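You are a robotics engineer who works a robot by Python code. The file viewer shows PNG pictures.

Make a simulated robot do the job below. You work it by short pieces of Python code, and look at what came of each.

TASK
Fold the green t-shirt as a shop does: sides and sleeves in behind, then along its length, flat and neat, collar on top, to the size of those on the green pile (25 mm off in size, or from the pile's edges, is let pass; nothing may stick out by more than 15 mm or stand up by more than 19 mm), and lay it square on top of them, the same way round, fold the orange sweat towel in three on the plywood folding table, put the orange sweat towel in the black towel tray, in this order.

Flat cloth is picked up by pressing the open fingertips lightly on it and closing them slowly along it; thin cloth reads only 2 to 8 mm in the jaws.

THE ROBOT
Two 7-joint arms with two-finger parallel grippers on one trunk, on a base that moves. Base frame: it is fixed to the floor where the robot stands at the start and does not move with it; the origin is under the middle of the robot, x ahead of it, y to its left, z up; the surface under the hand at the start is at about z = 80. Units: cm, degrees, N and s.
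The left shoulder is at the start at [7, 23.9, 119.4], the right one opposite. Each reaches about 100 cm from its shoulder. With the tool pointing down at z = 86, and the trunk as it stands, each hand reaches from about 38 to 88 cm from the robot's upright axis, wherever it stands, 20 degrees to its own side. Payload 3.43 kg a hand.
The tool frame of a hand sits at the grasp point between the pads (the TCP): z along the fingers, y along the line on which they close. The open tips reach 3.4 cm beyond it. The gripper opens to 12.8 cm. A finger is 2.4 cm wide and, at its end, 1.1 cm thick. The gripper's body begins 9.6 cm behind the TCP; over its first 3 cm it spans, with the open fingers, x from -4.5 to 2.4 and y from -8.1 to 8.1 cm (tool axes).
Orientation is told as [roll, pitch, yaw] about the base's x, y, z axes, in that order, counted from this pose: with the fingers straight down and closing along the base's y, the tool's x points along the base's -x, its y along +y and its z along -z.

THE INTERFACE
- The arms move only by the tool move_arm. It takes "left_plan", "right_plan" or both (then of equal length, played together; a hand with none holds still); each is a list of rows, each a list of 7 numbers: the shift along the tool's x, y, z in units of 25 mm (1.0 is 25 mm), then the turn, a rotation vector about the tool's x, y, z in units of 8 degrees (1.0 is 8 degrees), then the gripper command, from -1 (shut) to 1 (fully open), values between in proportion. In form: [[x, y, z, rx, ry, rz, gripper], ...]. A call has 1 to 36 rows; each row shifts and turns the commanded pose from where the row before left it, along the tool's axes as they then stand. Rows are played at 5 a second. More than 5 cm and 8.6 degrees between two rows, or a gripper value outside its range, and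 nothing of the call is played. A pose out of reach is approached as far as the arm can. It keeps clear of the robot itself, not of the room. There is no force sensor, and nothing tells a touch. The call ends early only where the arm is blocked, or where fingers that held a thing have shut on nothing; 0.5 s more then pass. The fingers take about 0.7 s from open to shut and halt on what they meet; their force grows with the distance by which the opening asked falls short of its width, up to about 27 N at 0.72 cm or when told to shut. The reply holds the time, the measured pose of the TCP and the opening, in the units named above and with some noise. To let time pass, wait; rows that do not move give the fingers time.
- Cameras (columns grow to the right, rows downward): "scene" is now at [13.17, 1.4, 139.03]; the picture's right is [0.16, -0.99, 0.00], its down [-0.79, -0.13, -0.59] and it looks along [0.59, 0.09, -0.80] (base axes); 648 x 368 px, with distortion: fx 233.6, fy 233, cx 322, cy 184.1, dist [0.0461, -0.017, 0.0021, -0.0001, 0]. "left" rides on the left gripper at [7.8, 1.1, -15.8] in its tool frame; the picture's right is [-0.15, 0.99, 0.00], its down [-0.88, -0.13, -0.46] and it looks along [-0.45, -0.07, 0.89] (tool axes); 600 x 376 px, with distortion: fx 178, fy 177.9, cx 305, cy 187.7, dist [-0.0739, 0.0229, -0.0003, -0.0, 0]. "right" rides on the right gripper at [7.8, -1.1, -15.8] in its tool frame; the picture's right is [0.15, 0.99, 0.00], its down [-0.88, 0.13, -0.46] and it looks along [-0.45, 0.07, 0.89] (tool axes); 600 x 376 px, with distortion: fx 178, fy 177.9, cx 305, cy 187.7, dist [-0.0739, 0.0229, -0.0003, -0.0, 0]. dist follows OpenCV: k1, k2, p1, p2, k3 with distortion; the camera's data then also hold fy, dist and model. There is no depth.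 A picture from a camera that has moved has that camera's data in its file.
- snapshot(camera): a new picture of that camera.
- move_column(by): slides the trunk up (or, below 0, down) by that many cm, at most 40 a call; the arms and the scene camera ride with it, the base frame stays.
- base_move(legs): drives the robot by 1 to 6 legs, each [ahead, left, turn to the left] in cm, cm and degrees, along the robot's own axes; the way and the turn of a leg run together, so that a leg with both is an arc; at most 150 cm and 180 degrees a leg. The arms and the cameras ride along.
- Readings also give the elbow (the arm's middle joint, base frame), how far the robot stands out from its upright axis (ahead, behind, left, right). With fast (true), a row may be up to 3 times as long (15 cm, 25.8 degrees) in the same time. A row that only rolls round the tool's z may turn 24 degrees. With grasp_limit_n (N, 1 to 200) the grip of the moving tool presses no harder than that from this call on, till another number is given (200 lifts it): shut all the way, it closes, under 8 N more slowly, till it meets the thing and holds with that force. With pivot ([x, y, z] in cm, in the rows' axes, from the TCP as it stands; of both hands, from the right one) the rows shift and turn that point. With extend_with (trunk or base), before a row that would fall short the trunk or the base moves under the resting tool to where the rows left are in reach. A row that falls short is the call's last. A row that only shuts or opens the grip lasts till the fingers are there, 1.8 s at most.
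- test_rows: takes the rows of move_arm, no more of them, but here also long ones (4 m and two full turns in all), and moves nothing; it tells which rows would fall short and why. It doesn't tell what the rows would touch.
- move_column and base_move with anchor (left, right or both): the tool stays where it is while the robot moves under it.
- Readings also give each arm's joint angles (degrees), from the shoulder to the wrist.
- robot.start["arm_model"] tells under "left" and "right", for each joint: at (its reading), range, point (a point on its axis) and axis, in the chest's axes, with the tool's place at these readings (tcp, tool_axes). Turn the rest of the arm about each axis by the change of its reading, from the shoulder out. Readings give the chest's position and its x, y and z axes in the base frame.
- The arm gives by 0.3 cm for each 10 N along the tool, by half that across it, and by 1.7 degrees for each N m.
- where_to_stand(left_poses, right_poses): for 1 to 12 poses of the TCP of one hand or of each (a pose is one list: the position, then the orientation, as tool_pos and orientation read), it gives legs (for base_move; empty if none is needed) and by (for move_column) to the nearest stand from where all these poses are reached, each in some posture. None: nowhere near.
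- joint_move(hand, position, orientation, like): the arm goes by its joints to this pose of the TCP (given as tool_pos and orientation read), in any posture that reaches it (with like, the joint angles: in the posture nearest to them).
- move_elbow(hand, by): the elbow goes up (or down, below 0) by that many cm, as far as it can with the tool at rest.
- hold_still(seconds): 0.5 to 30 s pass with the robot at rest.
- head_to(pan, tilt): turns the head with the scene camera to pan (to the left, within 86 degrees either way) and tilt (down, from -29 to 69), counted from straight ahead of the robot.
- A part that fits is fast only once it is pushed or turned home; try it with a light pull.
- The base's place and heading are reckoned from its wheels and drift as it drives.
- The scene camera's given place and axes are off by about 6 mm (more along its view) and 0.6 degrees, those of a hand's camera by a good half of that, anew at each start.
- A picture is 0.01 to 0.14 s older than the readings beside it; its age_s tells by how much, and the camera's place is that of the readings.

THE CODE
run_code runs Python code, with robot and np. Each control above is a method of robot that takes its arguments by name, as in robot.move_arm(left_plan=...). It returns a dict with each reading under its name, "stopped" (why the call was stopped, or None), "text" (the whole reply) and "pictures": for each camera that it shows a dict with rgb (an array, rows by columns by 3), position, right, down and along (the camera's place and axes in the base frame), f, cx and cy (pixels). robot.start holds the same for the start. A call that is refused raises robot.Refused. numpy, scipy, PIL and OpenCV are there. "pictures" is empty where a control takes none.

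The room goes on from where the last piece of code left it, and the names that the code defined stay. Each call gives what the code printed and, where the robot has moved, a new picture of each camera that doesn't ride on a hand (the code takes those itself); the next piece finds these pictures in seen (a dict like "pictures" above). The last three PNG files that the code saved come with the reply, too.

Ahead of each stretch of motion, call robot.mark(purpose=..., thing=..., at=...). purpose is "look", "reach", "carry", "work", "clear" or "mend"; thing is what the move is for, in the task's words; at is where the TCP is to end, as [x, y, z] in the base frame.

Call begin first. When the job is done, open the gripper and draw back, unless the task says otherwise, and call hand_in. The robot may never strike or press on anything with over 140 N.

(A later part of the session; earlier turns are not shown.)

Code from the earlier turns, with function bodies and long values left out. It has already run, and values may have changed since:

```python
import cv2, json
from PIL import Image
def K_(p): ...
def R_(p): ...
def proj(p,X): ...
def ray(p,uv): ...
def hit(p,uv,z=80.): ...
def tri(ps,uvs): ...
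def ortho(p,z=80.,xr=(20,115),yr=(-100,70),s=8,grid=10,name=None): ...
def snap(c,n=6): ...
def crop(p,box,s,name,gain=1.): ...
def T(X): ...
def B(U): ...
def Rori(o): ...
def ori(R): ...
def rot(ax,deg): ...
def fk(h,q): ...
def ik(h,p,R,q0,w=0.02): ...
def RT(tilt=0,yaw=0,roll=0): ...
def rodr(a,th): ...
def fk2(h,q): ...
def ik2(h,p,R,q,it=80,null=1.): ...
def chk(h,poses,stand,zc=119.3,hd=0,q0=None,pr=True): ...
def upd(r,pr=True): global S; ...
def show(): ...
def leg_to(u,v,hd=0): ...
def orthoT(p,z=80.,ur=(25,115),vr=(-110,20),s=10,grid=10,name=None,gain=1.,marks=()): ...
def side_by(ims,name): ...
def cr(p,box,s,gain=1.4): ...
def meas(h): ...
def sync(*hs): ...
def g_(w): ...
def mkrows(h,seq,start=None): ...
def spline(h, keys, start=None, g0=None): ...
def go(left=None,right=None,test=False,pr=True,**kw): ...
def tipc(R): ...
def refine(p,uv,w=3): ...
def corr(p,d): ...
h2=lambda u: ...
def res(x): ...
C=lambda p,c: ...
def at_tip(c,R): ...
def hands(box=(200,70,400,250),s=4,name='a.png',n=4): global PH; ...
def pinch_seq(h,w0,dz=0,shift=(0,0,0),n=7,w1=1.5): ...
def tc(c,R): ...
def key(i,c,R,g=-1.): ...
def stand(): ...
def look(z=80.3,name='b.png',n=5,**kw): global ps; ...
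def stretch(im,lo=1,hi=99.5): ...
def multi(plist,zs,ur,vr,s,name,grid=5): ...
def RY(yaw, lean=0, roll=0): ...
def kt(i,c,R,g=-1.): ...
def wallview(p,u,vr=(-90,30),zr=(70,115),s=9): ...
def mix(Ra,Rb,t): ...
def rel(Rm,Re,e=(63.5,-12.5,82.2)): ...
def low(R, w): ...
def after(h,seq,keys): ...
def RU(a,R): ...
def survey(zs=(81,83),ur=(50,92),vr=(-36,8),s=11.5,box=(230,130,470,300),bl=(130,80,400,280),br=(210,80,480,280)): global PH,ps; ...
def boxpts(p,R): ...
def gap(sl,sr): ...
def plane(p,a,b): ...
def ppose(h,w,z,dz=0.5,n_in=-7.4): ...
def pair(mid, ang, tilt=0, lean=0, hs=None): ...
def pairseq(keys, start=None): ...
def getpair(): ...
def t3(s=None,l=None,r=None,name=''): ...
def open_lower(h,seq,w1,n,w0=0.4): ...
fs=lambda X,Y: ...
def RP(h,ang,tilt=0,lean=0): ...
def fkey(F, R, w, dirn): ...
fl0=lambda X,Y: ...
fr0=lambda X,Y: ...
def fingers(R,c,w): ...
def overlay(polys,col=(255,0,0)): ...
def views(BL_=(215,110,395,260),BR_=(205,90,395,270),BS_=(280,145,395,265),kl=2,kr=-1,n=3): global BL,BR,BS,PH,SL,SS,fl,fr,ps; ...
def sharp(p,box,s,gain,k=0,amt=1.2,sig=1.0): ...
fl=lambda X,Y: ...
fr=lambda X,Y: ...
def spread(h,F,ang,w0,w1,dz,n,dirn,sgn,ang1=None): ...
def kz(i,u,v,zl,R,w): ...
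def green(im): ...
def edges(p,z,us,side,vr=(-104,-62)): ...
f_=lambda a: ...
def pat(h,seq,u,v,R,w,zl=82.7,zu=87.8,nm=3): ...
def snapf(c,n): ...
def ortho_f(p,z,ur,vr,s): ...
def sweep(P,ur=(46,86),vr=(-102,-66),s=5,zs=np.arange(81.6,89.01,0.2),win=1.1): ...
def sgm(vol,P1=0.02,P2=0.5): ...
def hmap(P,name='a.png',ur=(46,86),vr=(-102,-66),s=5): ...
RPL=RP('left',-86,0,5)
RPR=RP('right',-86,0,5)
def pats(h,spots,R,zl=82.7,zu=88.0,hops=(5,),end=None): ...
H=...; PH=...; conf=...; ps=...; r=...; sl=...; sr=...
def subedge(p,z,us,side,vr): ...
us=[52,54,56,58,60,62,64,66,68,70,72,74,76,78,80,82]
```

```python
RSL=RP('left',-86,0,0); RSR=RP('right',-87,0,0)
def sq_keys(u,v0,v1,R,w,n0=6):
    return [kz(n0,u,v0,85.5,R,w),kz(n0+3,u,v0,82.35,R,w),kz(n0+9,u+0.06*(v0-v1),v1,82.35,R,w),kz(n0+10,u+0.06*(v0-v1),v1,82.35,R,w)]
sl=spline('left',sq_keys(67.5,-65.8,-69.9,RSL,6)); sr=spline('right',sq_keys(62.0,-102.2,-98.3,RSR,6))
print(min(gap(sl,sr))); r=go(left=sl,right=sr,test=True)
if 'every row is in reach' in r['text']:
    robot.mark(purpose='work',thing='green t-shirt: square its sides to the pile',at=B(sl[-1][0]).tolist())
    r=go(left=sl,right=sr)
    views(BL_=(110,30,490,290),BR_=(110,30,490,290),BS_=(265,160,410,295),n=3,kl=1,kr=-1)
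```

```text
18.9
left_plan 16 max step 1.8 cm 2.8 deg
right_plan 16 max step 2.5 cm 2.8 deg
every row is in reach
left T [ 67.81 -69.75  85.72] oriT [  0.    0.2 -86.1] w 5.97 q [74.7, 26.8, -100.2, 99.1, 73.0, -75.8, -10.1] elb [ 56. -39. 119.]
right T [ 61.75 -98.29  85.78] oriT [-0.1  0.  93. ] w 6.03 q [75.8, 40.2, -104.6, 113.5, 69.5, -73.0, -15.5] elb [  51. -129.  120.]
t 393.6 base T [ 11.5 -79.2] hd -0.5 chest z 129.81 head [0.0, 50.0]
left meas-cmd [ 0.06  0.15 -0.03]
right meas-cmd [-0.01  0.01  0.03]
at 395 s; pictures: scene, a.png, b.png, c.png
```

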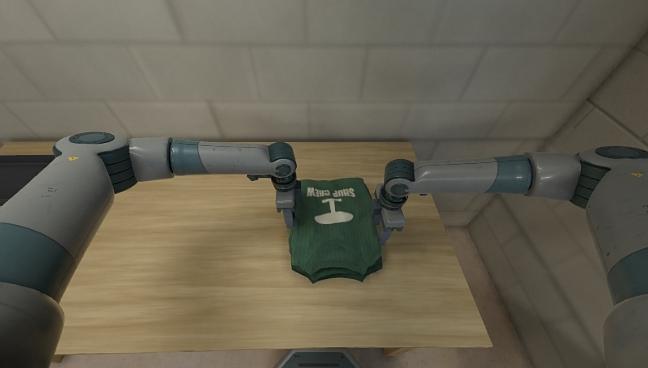

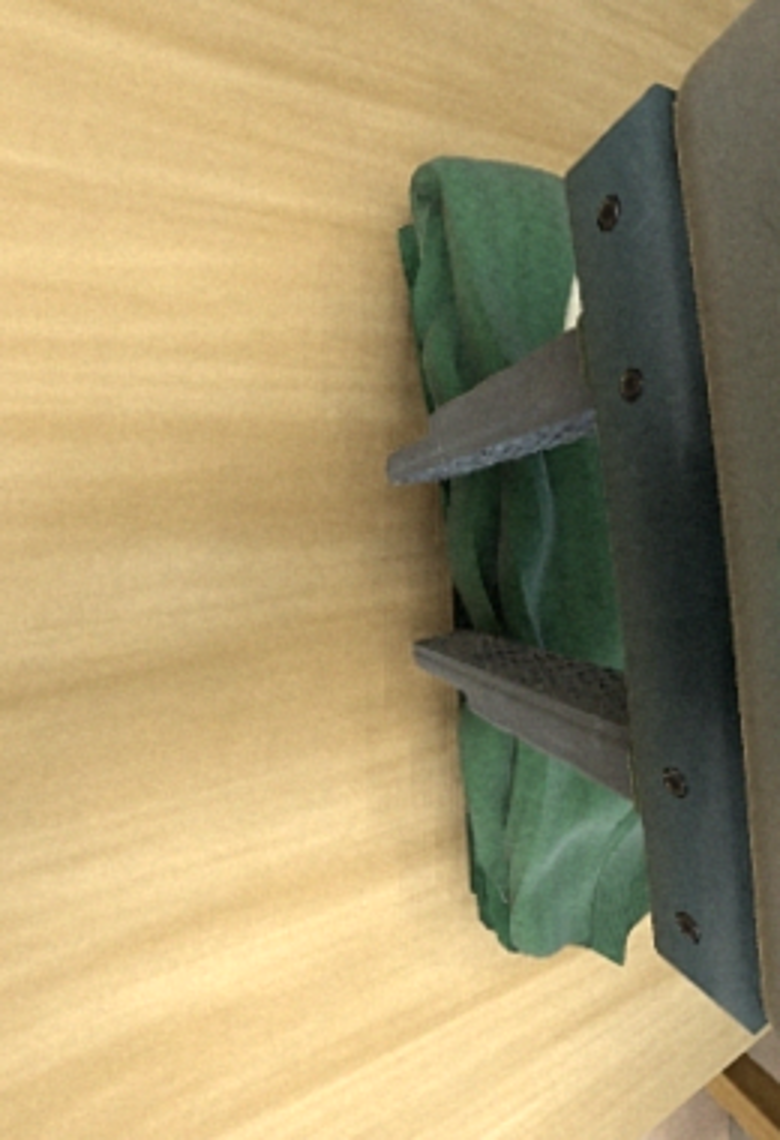

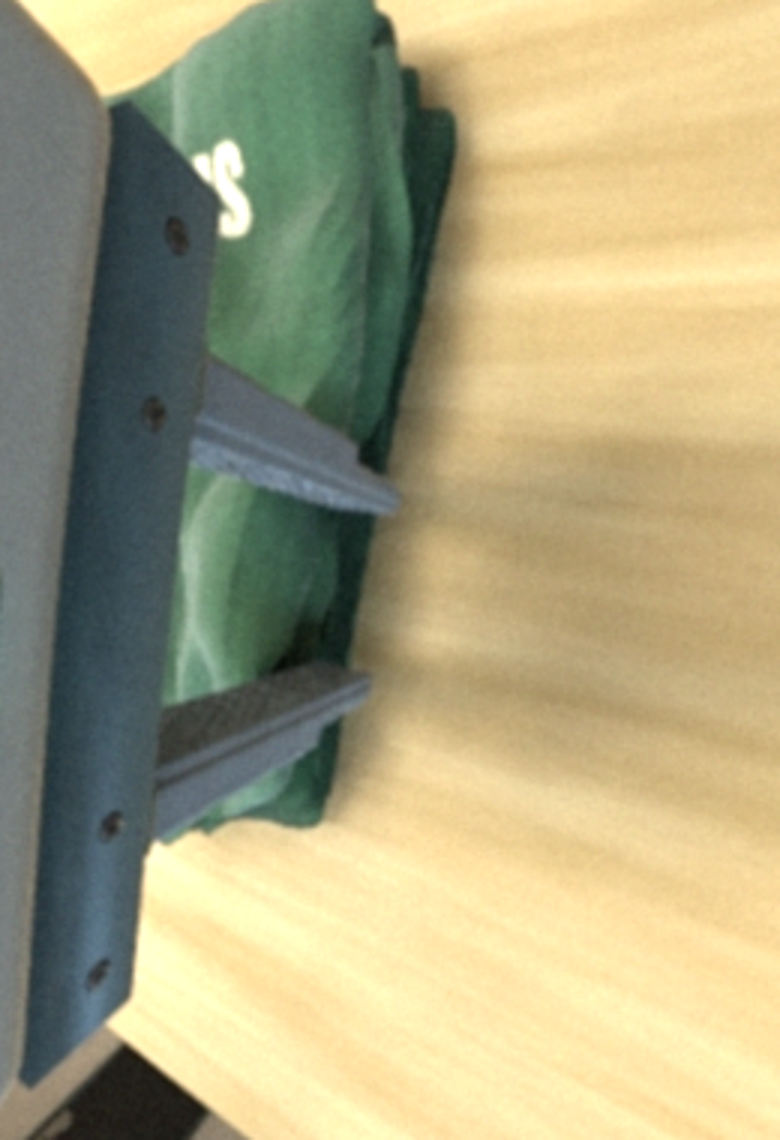

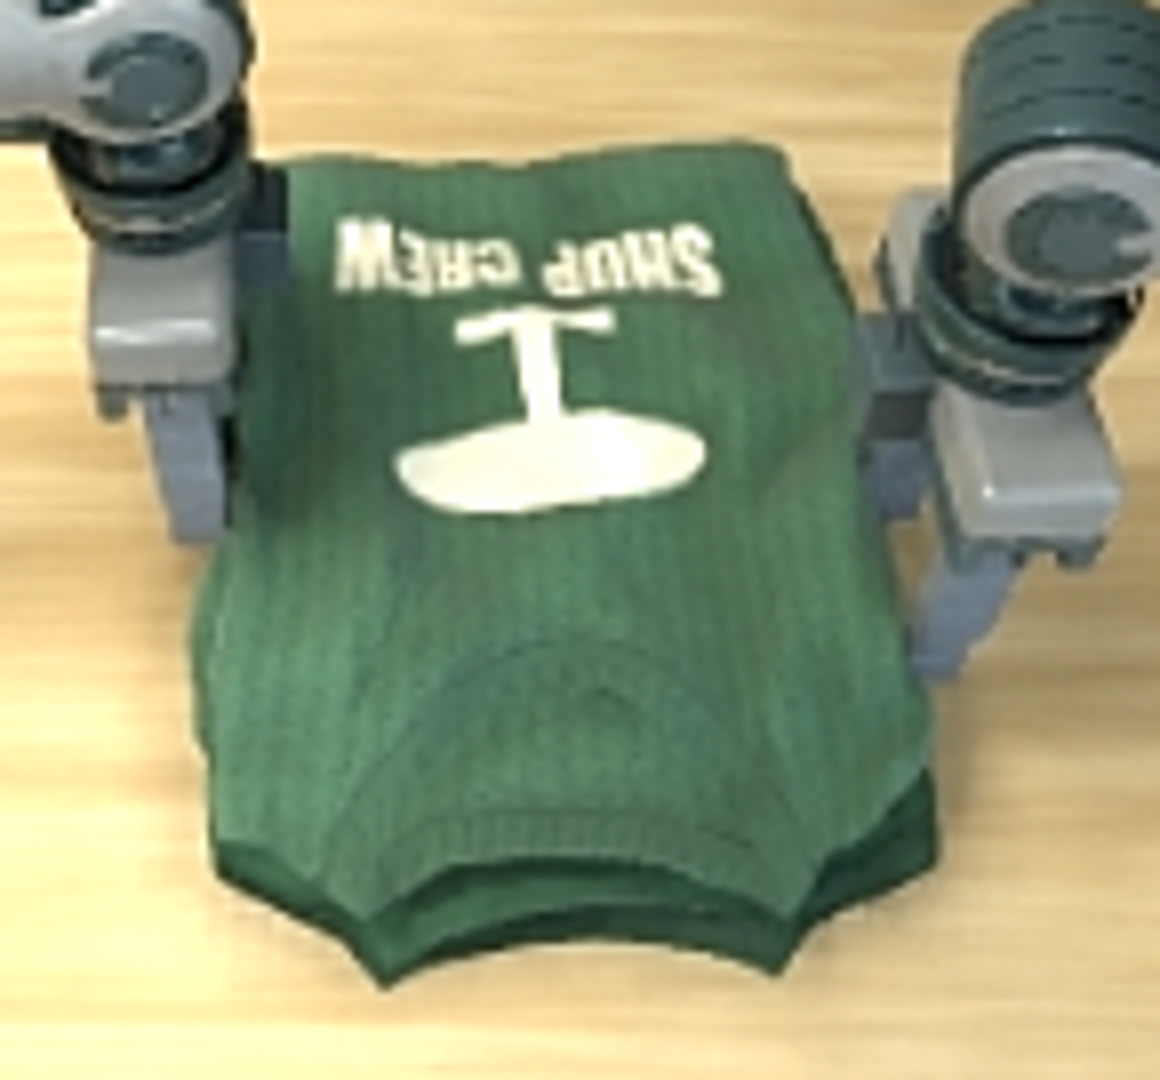

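```python
sl=spline('left',[kz(4,67.6,-66.8,82.6,RSL,6),kz(7,67.6,-66.2,86.5,RP('left',-86,0,5),6),key(12,(66,-69,93),RP('left',-87,0,14),g_(6))])
sr=spline('right',[kz(4,62,-101.4,82.6,RSR,6),kz(7,62.5,-102,86.5,RP('right',-87,0,5),6),key(12,(66,-99,93),RP('right',-87,0,14),g_(6))])
robot.mark(purpose='clear',thing='green t-shirt',at=B(sl[-1][0]).tolist())
r=go(left=sl,right=sr)
def check():
    global ps,PH,H,conf
    ps=snapf('scene',12); PH={c:snapf(c,10) for c in('left','right')}
    H,conf=hmap([ps,PH['left'],PH['right']])
    side_by([np.rot90(cr(PH['left'],(130,30,490,290),3,2.0),1),np.rot90(cr(PH['right'],(110,30,470,290),3,1.8),-1)],'b.png')
    us=[52,54,56,58,60,62,64,66,68,70,72,74,76,78,80,82]; print('u      ',us)
    print('scene L',subedge(ps,83.5,us,'l',(-73,-67))); print('left  L',subedge(PH['left'],83.3,us,'l',(-73,-67)))
    print('scene R',subedge(ps,84.0,us,'r',(-102,-94))); print('right R',subedge(PH['right'],83.3,us,'r',(-102,-94)))
    side_by([orthoT(PH['left'],z=83.3,ur=(46,86),vr=(-78,-65),s=26,grid=2,gain=2.3),orthoT(ps,z=84,ur=(46,86),vr=(-103,-66),s=26,grid=2,gain=1.8),orthoT(PH['right'],z=83.3,ur=(46,86),vr=(-103,-90),s=26,grid=2,gain=2.1)],'c.png')
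check()
```

```text
left T [ 66.05 -68.06  96.29] oriT [  0.2 -14.  -87. ] w 5.97 q [79.6, 39.3, -92.6, 112.4, 81.8, -70.9, -13.4] elb [ 53. -31. 123.]
right T [ 66.06 -99.85  96.37] oriT [  0.2 -14.2  93. ] w 6.03 q [82.9, 49.0, -96.7, 111.4, 88.7, -68.4, -32.0] elb [  48. -134.  126.]
t 397.6 base T [ 11.5 -79.2] hd -0.5 chest z 129.68 head [0.0, 50.0]
left meas-cmd [ 0.1   0.12 -0.01]
right meas-cmd [ 0.02 -0.03  0.07]
u       [52, 54, 56, 58, 60, 62, 64, 66, 68, 70, 72, 74, 76, 78, 80, 82]
scene L [-71.3, -71.0, -70.4, -69.8, -69.5, -69.6, -69.7, -69.6, -69.4, -69.2, -69.2, -69.2, -69.2, -69.5, -69.8, -69.9]
left  L [-70.7, -69.8, -69.8, -69.7, -69.2, -69.2, -71.0, -70.6, -69.1, -69.2, -69.2, -68.2, -69.0, -69.0, -68.8, -69.7]
scene R [-97.6, -98.7, -99.0, -98.8, -98.8, -99.0, -99.0, -98.7, -98.8, -98.6, -98.2, -98.2, -98.0, -97.4, -96.9, -96.0]
right R [-98.2, -99.2, -99.3, -101.6, -101.3, -99.2, -99.2, -99.2, -99.2, -99.2, -99.3, -99.3, -99.4, -99.5, -99.1, -96.3]
at 398 s; pictures: scene, a.png, b.png, c.png
```

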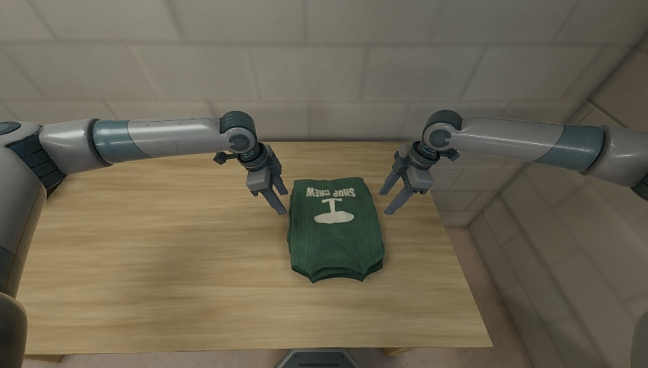

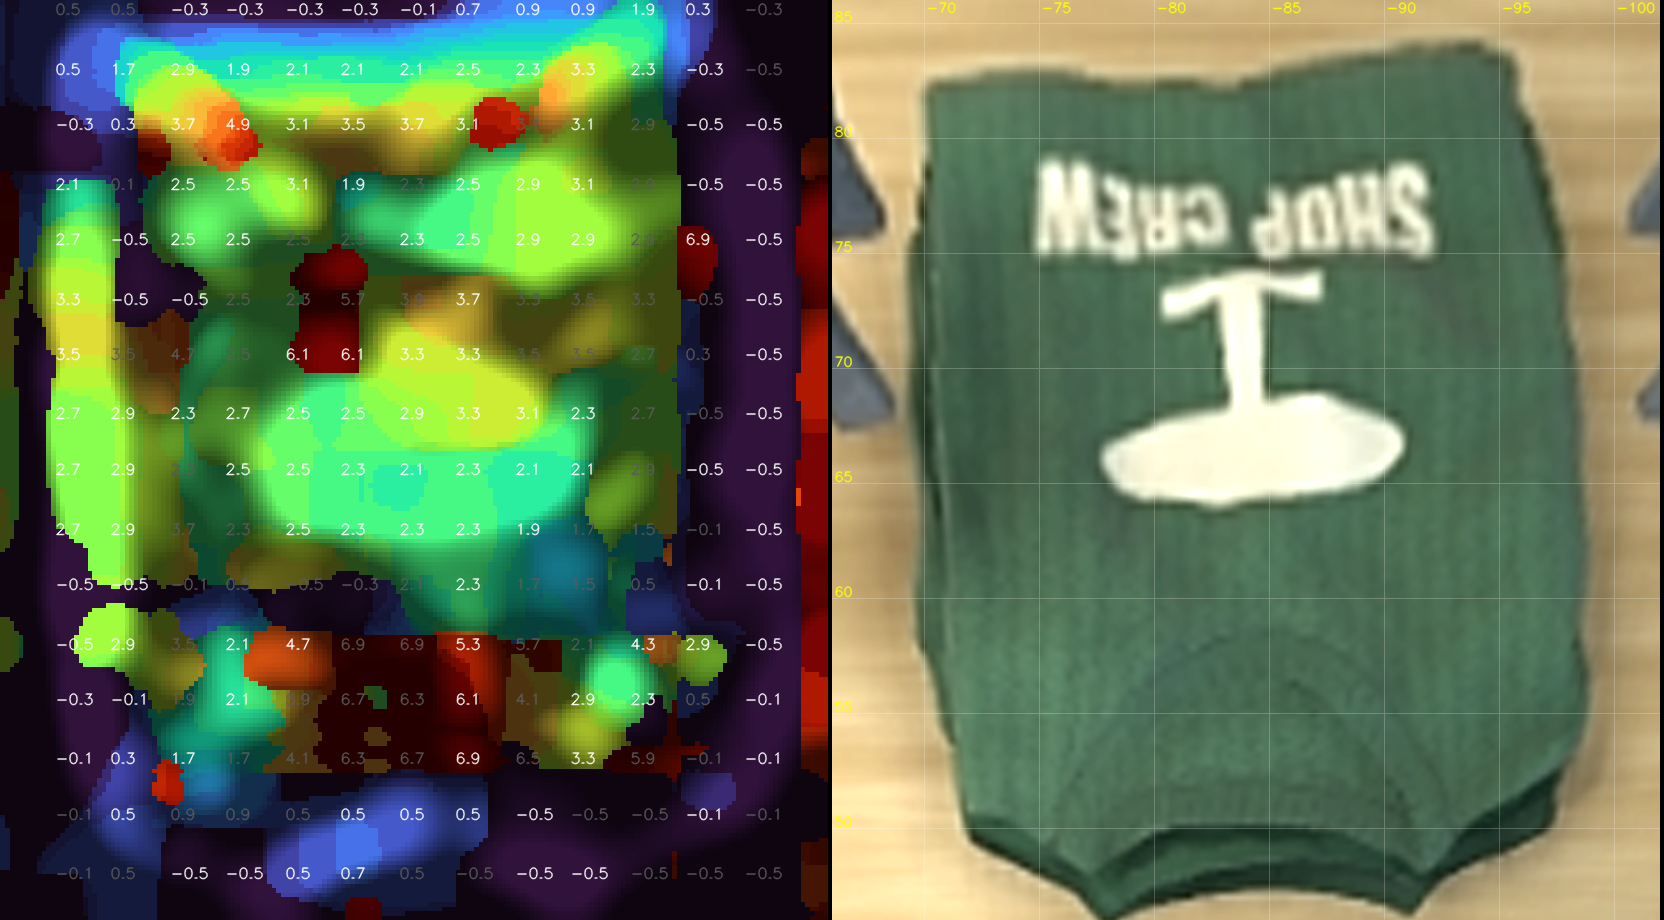

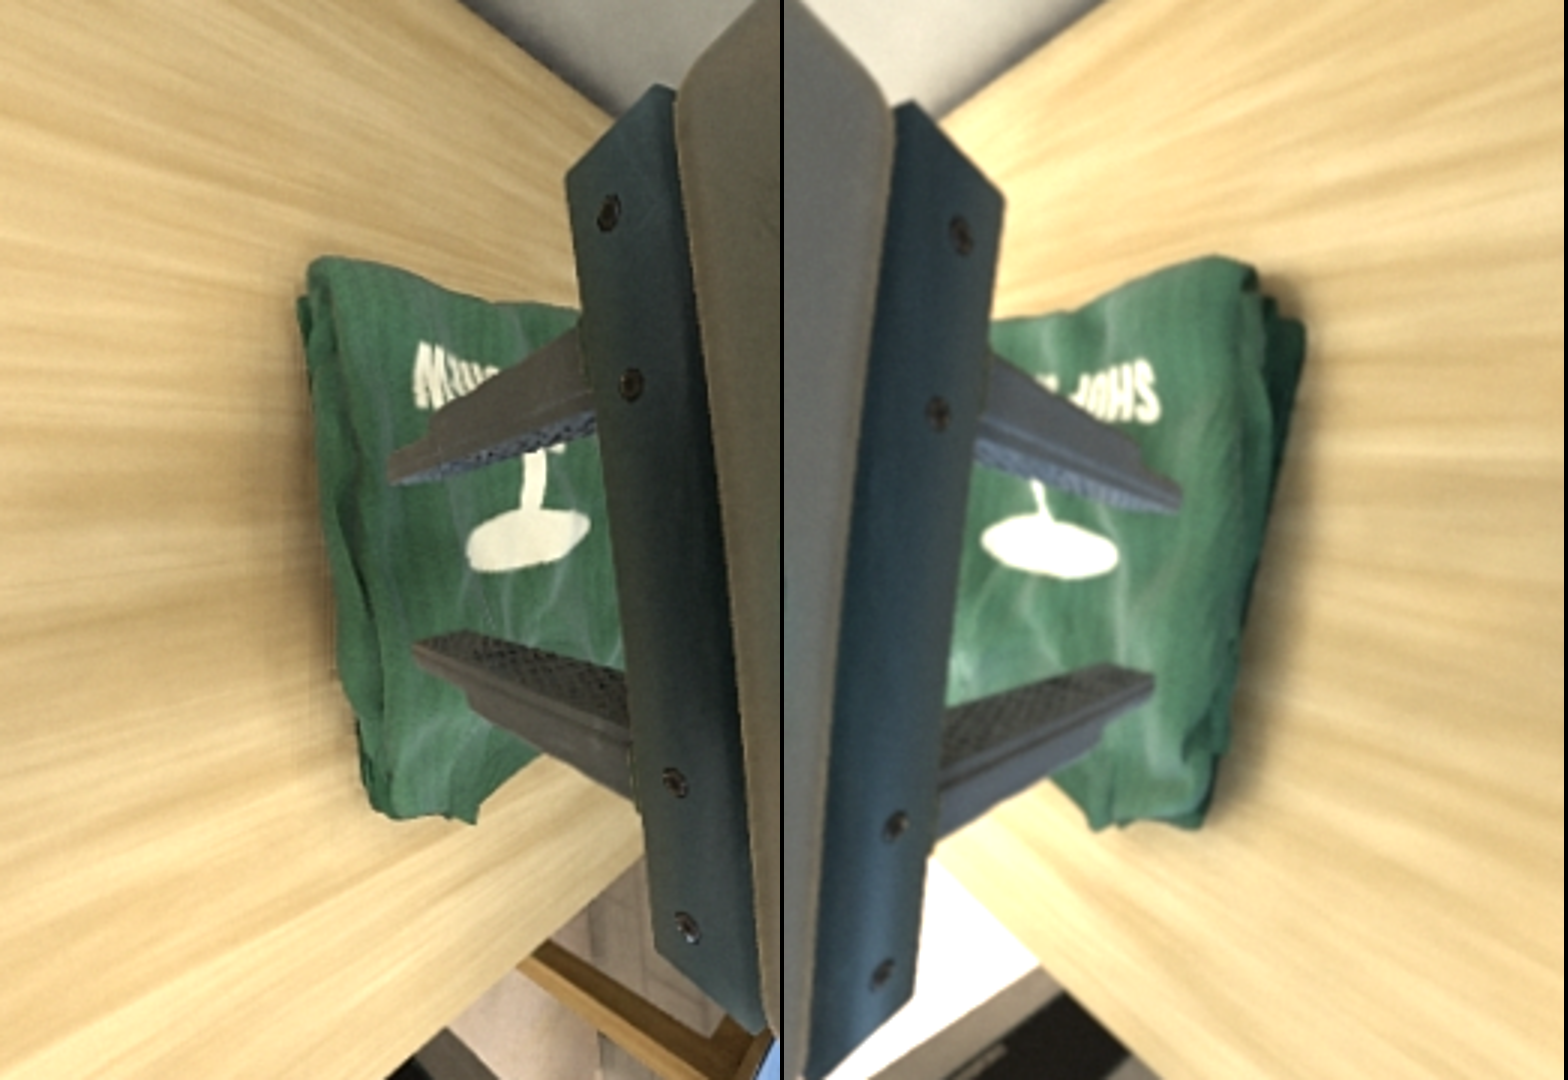

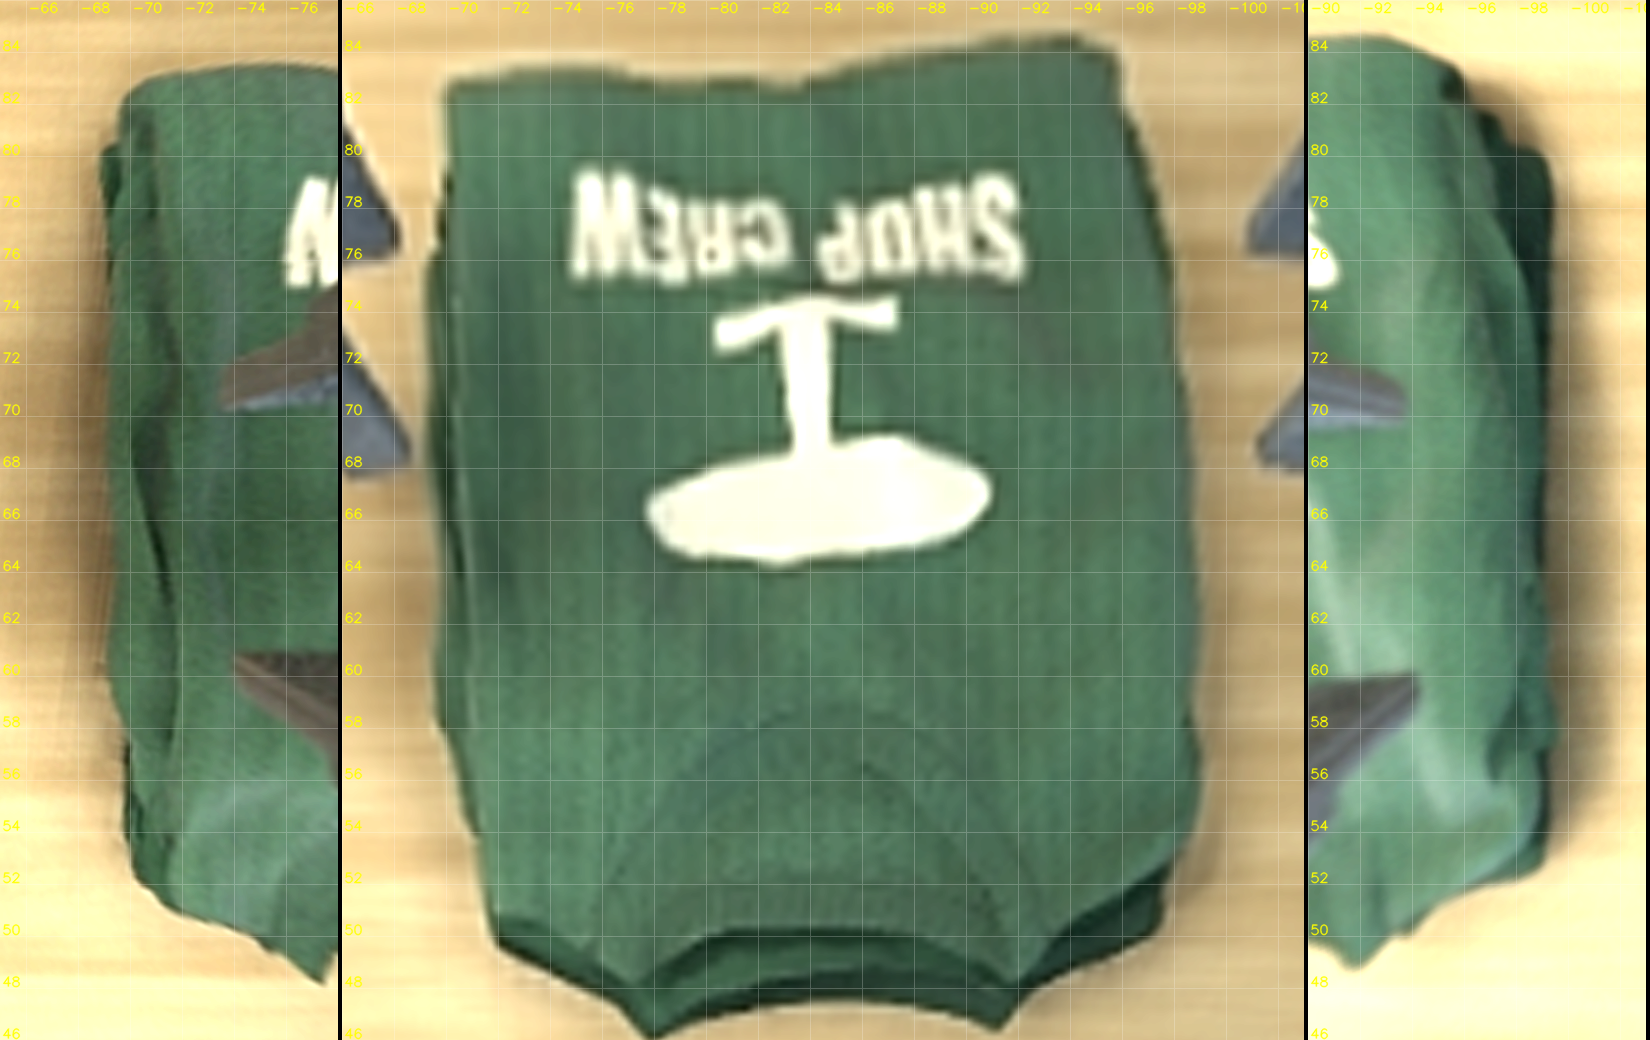

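```python
RPL=RP('left',-86,0,12); RPR=RP('right',-86,0,12)
sl=pats('left',[(59.3,-79.0,2.4),(71.3,-84.0,2.4),(80.0,-74.2,1.2)],RPL,hops=(6,4,4),zl=82.65)
sr=pats('right',[(57.8,-94.6,2.4),(71.3,-91.3,2.4),(81.0,-91.3,1.2)],RPR,hops=(6,4,4),zl=82.65)
sl=sl[:36]; sr=sr[:36]
sl=pats('left',[(59.3,-79.0,2.4),(71.3,-84.0,2.4)],RPL,hops=(6,5),zl=82.65); sr=pats('right',[(57.8,-94.6,2.4),(71.3,-91.3,2.4)],RPR,hops=(6,5),zl=82.65)
print(len(sl),min(gap(sl,sr))); r=go(left=sl,right=sr,test=True)
if 'every row is in reach' in r['text'] and min(gap(sl,sr))>2:
    robot.mark(purpose='work',thing='green t-shirt: pat the lumps flat',at=B(sr[-4][0]).tolist())
    r=go(left=sl,right=sr,pr=False)
    sl=pats('left',[(80.0,-74.4,1.2)],RPL,hops=(5,),zl=82.65); sr=pats('right',[(81.0,-91.2,1.2)],RPR,hops=(5,),zl=82.65)
    def sq(h,seq,u,v0,v1,R,w,n0):
        return after(h,seq,[kz(n0,u,v0,87,R,w),kz(n0+3,u,v0,82.35,R,w),kz(n0+8,u+0.06*(v0-v1),v1,82.35,R,w),kz(n0+9,u+0.06*(v0-v1),v1,82.35,R,w),kz(n0+13,u,v0,82.5,R,w)])
    sl+=sq('left',sl,71.8,-66.6,-70.1,RSL,6,5); sr+=sq('right',sr,71.0,-100.8,-97.5,RSR,6,5)
    r=go(left=sl,right=sr,test=True)
    if 'every row is in reach' in r['text']:
        robot.mark(purpose='work',thing='green t-shirt: pat the fold, square the sides',at=B(sl[-5][0]).tolist())
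        r=go(left=sl,right=sr,pr=False)
        def sq2(h,u,v0,v1,R,w,end):
            return spline(h,[kz(5,u,v0,82.4,R,w),kz(10,u+0.06*(v0-v1),v1,82.35,R,w),kz(11,u+0.06*(v0-v1),v1,82.35,R,w),kz(15,u,v0,82.6,R,w)]+end)
        sl=sq2('left',63.0,-66.8,-70.6,RSL,6,[kz(18,63,-66.3,86.5,RP('left',-86,0,5),6),key(24,(66,-68,93),RP('left',-87,0,14),g_(10))])
        sr=sq2('right',59.3,-101.4,-97.8,RSR,6,[kz(18,60,-102,86.5,RP('right',-87,0,5),6),key(24,(66,-100,93),RP('right',-87,0,14),g_(10))])
        r=go(left=sl,right=sr,test=True)
        if 'every row is in reach' in r['text']:
            robot.mark(purpose='work',thing='green t-shirt: square its sides to the pile',at=B(sl[10][0]).tolist())
            r=go(left=sl,right=sr); check()
```

```text
27 3.9
left_plan 27 max step 3.8 cm 0.5 deg
right_plan 27 max step 4.1 cm 0.5 deg
every row is in reach
left_plan 31 max step 3.5 cm 3.3 deg
right_plan 31 max step 3.7 cm 3.3 deg
every row is in reach
left_plan 24 max step 2.4 cm 2.1 deg
right_plan 24 max step 3.2 cm 2.1 deg
every row is in reach
left T [ 66.12 -67.01  96.36] oriT [ -0.1 -13.8 -87. ] w 10.0 q [79.7, 40.3, -92.6, 112.3, 82.6, -71.1, -14.9] elb [ 52. -30. 123.]
right T [  65.97 -100.76   96.34] oriT [  0.2 -13.7  93.3] w 9.97 q [84.0, 49.8, -98.3, 111.5, 89.1, -67.9, -33.0] elb [  48. -134.  126.]
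t 415.7 base T [ 11.5 -79.2] hd -0.5 chest z 129.69 head [0.0, 50.0]
left meas-cmd [0.16 0.17 0.06]
right meas-cmd [-0.07  0.06  0.04]
u       [52, 54, 56, 58, 60, 62, 64, 66, 68, 70, 72, 74, 76, 78, 80, 82]
scene L [-71.3, -71.2, -70.7, -70.5, -70.6, -69.9, -69.7, -69.6, -69.6, -69.3, -69.2, -69.4, -69.7, -69.8, -70.0, -70.0]
left  L [-70.3, -69.8, -69.8, -69.9, -70.0, -70.0, -69.5, -69.5, -69.5, -69.3, -69.3, -69.3, -69.3, -69.2, -68.8, -69.7]
scene R [-97.6, -97.7, -98.0, -98.3, -98.2, -98.3, -98.3, -98.3, -98.3, -98.3, -98.0, -97.8, -97.7, -97.3, -96.8, -96.0]
right R [-96.4, -99.3, -99.4, -99.5, -99.3, -99.2, -99.2, -99.1, -99.1, -99.1, -99.2, -99.2, -99.3, -99.5, -99.2, -96.2]
at 416 s; pictures: scene, a.png, b.png, c.png
```

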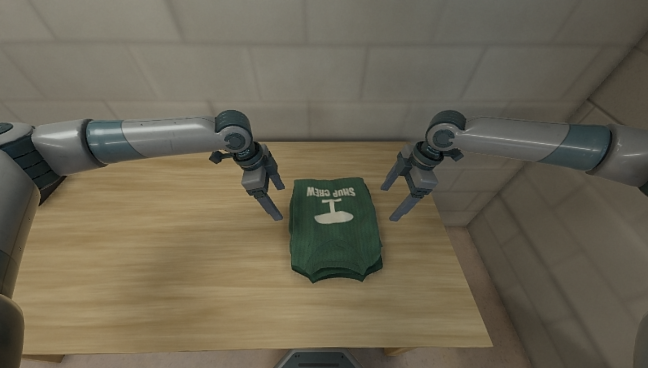

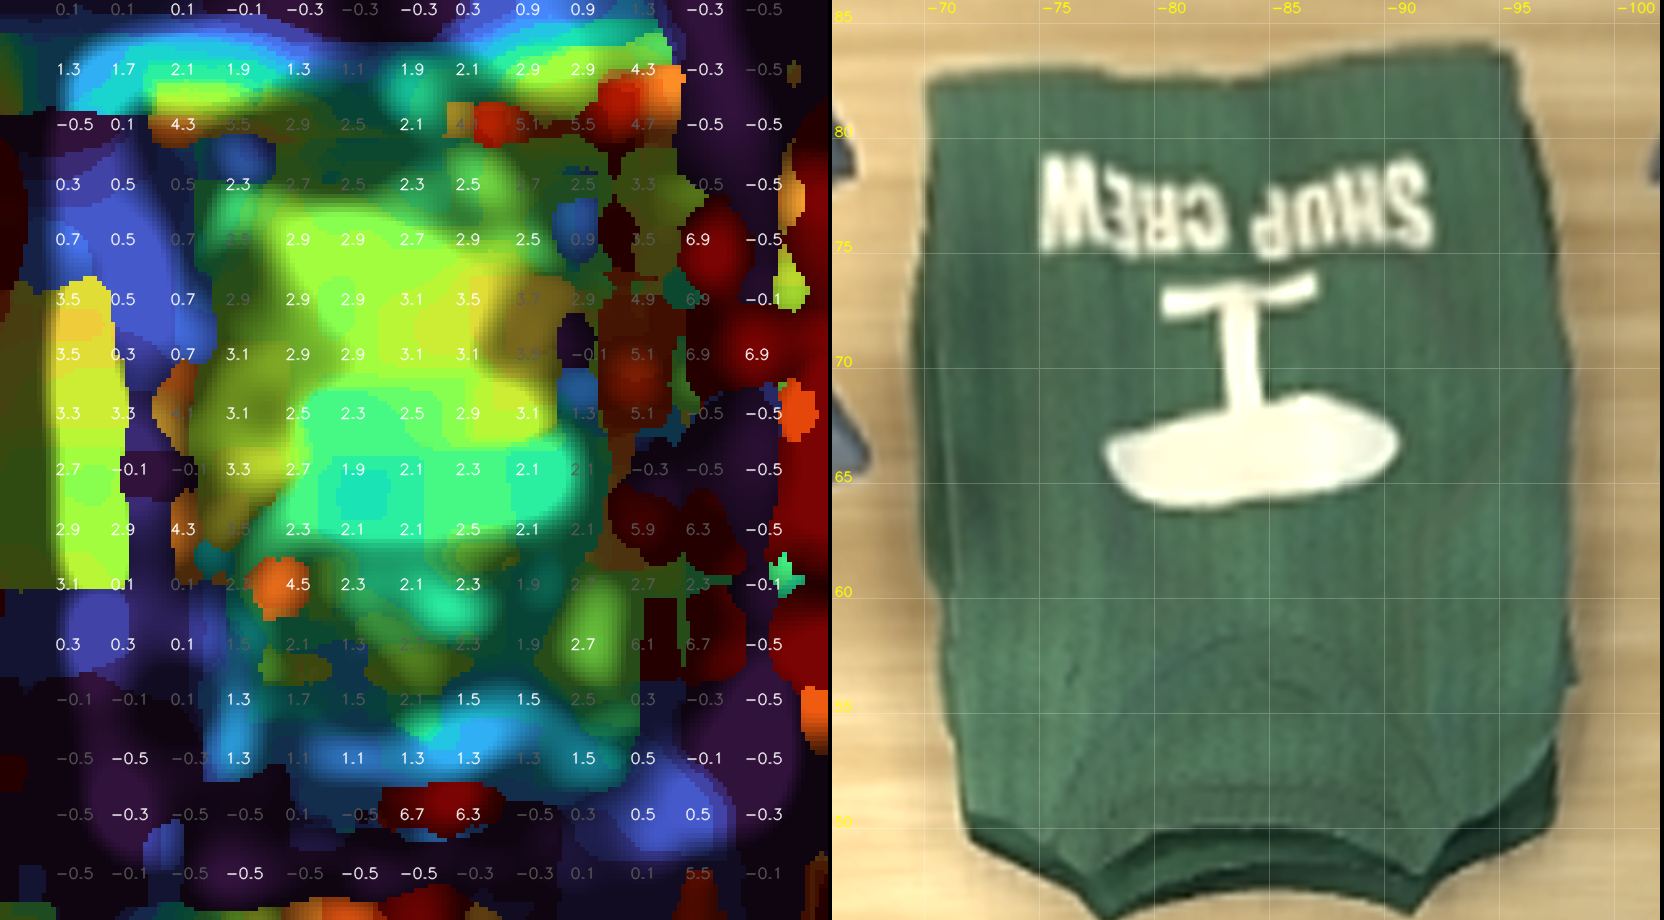

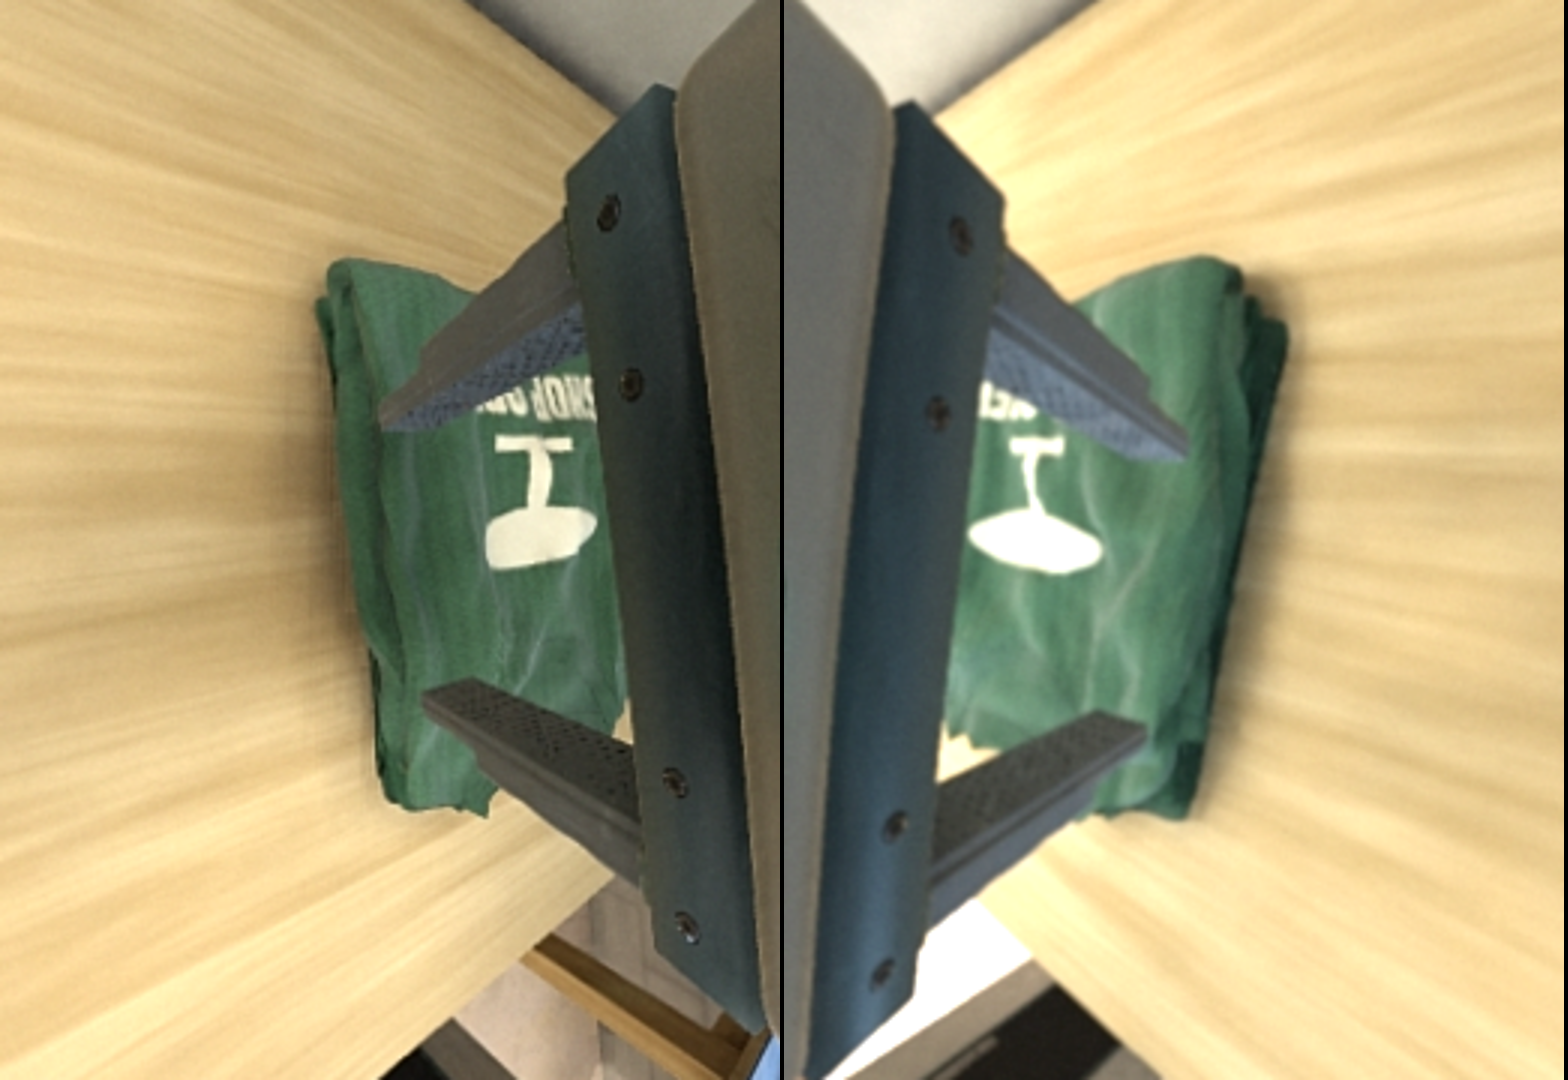

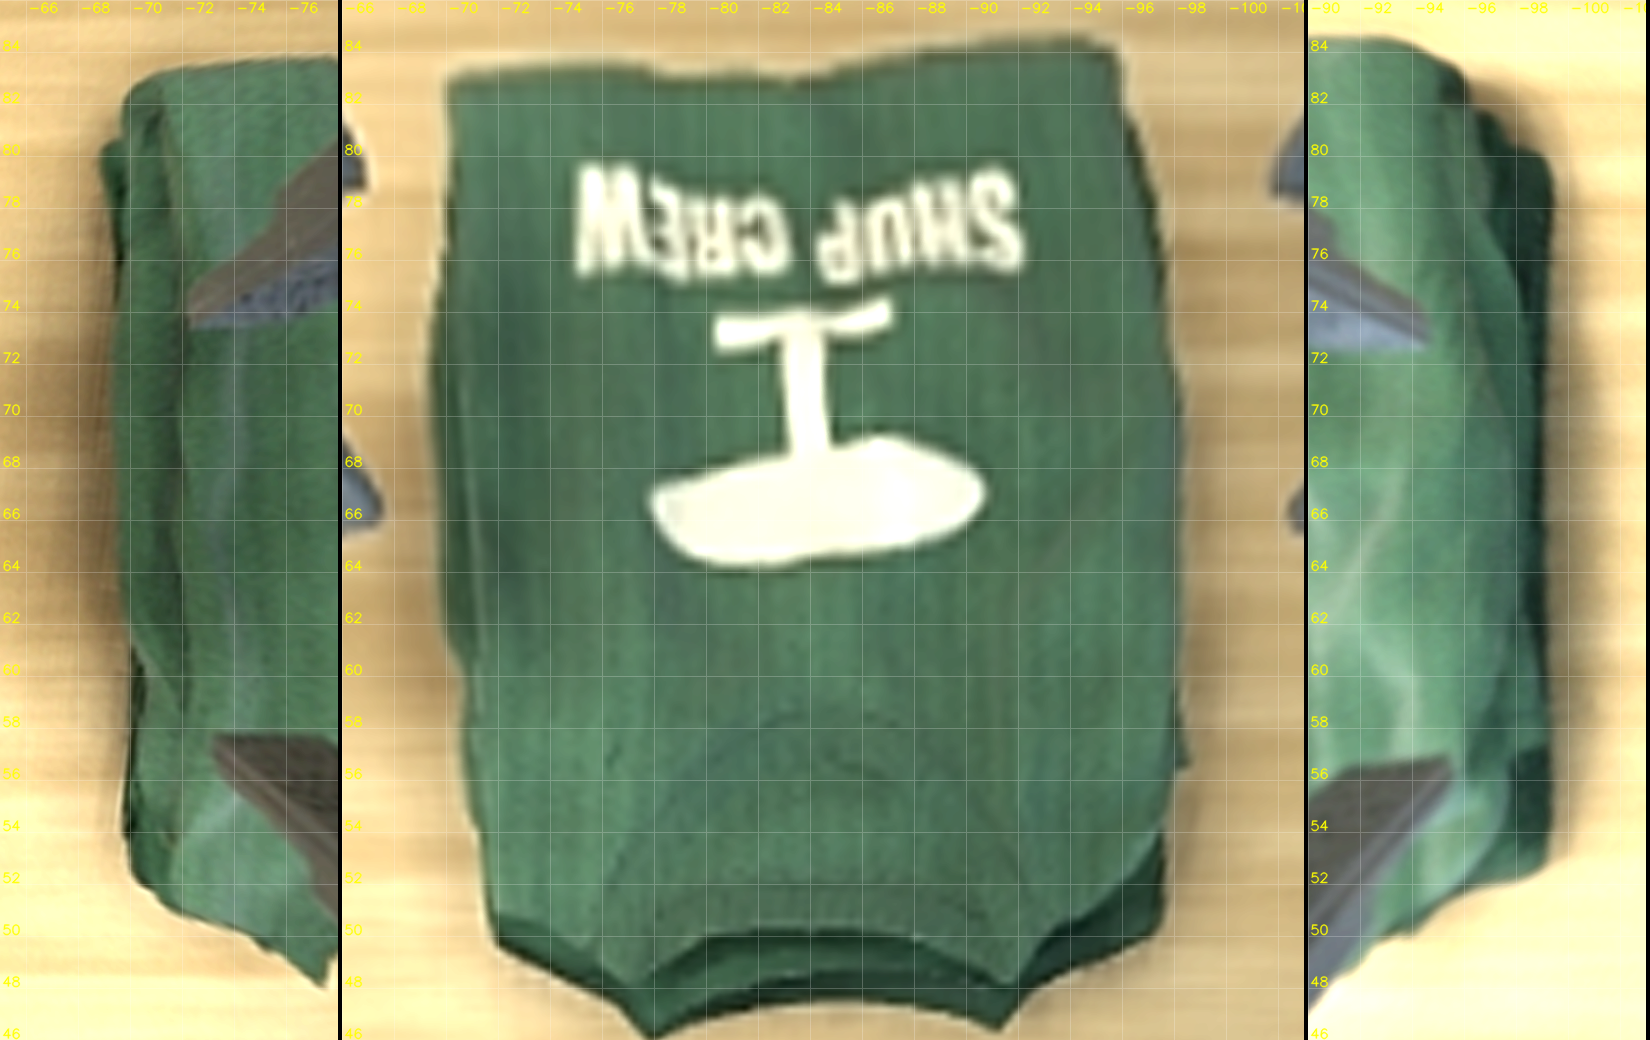

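```python
RV=RP('left',-90,0,74)
sl=spline('left',[key(14,(66,-62,89.6),RV,g_(10))])
p=sl[-1][0]; print('camera',(p+RV@np.array([7.8,1.1,-15.8])).round(1))
print([round(float((q[0]+q[1]@np.array([11.5,0,-15.8]))[2]),1) for q in sl])
chk('left',[q[:2] for q in sl[3::5]],(11.5,-79.2),129.7,-0.5,[79.7,40.3,-92.6,112.3,82.6,-71.1,-14.9])
r=go(left=sl,test=True)
```

```text
camera [ 67.1 -41.4  87.4]
[108.2, 107.0, 105.5, 103.6, 101.4, 99.0, 96.5, 93.9, 91.5, 89.2, 87.2, 85.6, 84.5, 83.8]
   l [66.0, -65.0, 95.0] err 0.0 margin 33 [71, 48, -86, 111, 88, -60, -29] elbow [48.0, -26.0, 120.0]
   l [66.0, -61.0, 92.0] err 0.0 margin 45 [45, 55, -64, 99, 117, -51, -72] elbow [39.0, -22.0, 112.0]
   l [66.0, -59.0, 91.0] err 0.0 margin 39 [24, 45, -35, 85, 125, -69, -89] elbow [34.0, -27.0, 102.0]
left_plan 14 max step 1.0 cm 5.9 deg
every row is in reach
at 416 s; pictures: scene
```

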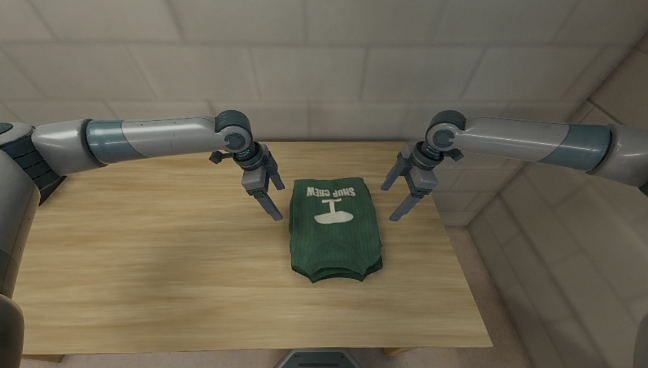

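```python
robot.mark(purpose='look',thing='green t-shirt: how high it stands',at=B(sl[-1][0]).tolist())
r=go(left=sl)
pl=snapf('left',10); print(T(pl['position']))
def sideview(p,v,name=None,ur=(42,90),zr=(78,92),s=36,gain=1.8):
    us=ur[0]+np.arange(int((ur[1]-ur[0])*s))/s; zs=zr[1]-np.arange(int((zr[1]-zr[0])*s))/s
    U,Z=np.meshgrid(us,zs); uv=proj(p,B(np.stack([U,np.full_like(U,v),Z],-1))).astype(np.float32)
    im=np.clip(cv2.remap(p['f32'],uv[...,0],uv[...,1],cv2.INTER_CUBIC)*gain,0,255).astype(np.uint8); ov=im.copy()
    for z in range(zr[0],zr[1]): cv2.line(ov,(0,int((zr[1]-z)*s)),(im.shape[1],int((zr[1]-z)*s)),(255,255,255),1)
    for u in range(ur[0],ur[1],4): cv2.line(ov,((u-ur[0])*s,0),((u-ur[0])*s,im.shape[0]),(255,255,255),1)
    im=cv2.addWeighted(im,.75,ov,.25,0)
    for z in range(zr[0],zr[1]): cv2.putText(im,str(z),(2,int((zr[1]-z)*s)-2),0,.5,(255,255,0),1,cv2.LINE_AA)
    for u in range(ur[0],ur[1],4): cv2.putText(im,str(u),((u-ur[0])*s+2,14),0,.5,(255,255,0),1,cv2.LINE_AA)
    return im
Image.fromarray(np.vstack([sideview(pl,-71.5),sideview(pl,-94)])).save('a.png')
Image.fromarray(np.rot90(cr(pl,(100,0,520,300),3,1.7),1)).save('b.png')
```

```text
left T [ 66.16 -58.5   90.55] oriT [ -0.1 -74.1 -89.8] w 10.0 q [39.4, 53.8, -63.9, 85.8, 145.3, -57.2, -102.0] elb [ 37. -23. 109.]
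right T [  65.99 -100.7    96.35] oriT [  0.1 -13.7  93.2] w 9.97 q [84.1, 49.8, -98.3, 111.4, 89.1, -67.9, -33.0] elb [  48. -134.  126.]
t 418.8 base T [ 11.5 -79.2] hd -0.5 chest z 129.64 head [0.0, 50.0]
left meas-cmd [0.16 0.23 0.01]
[ 67.53449173 -41.24593623  87.19987454]
at 419 s; pictures: scene, a.png, b.png
```

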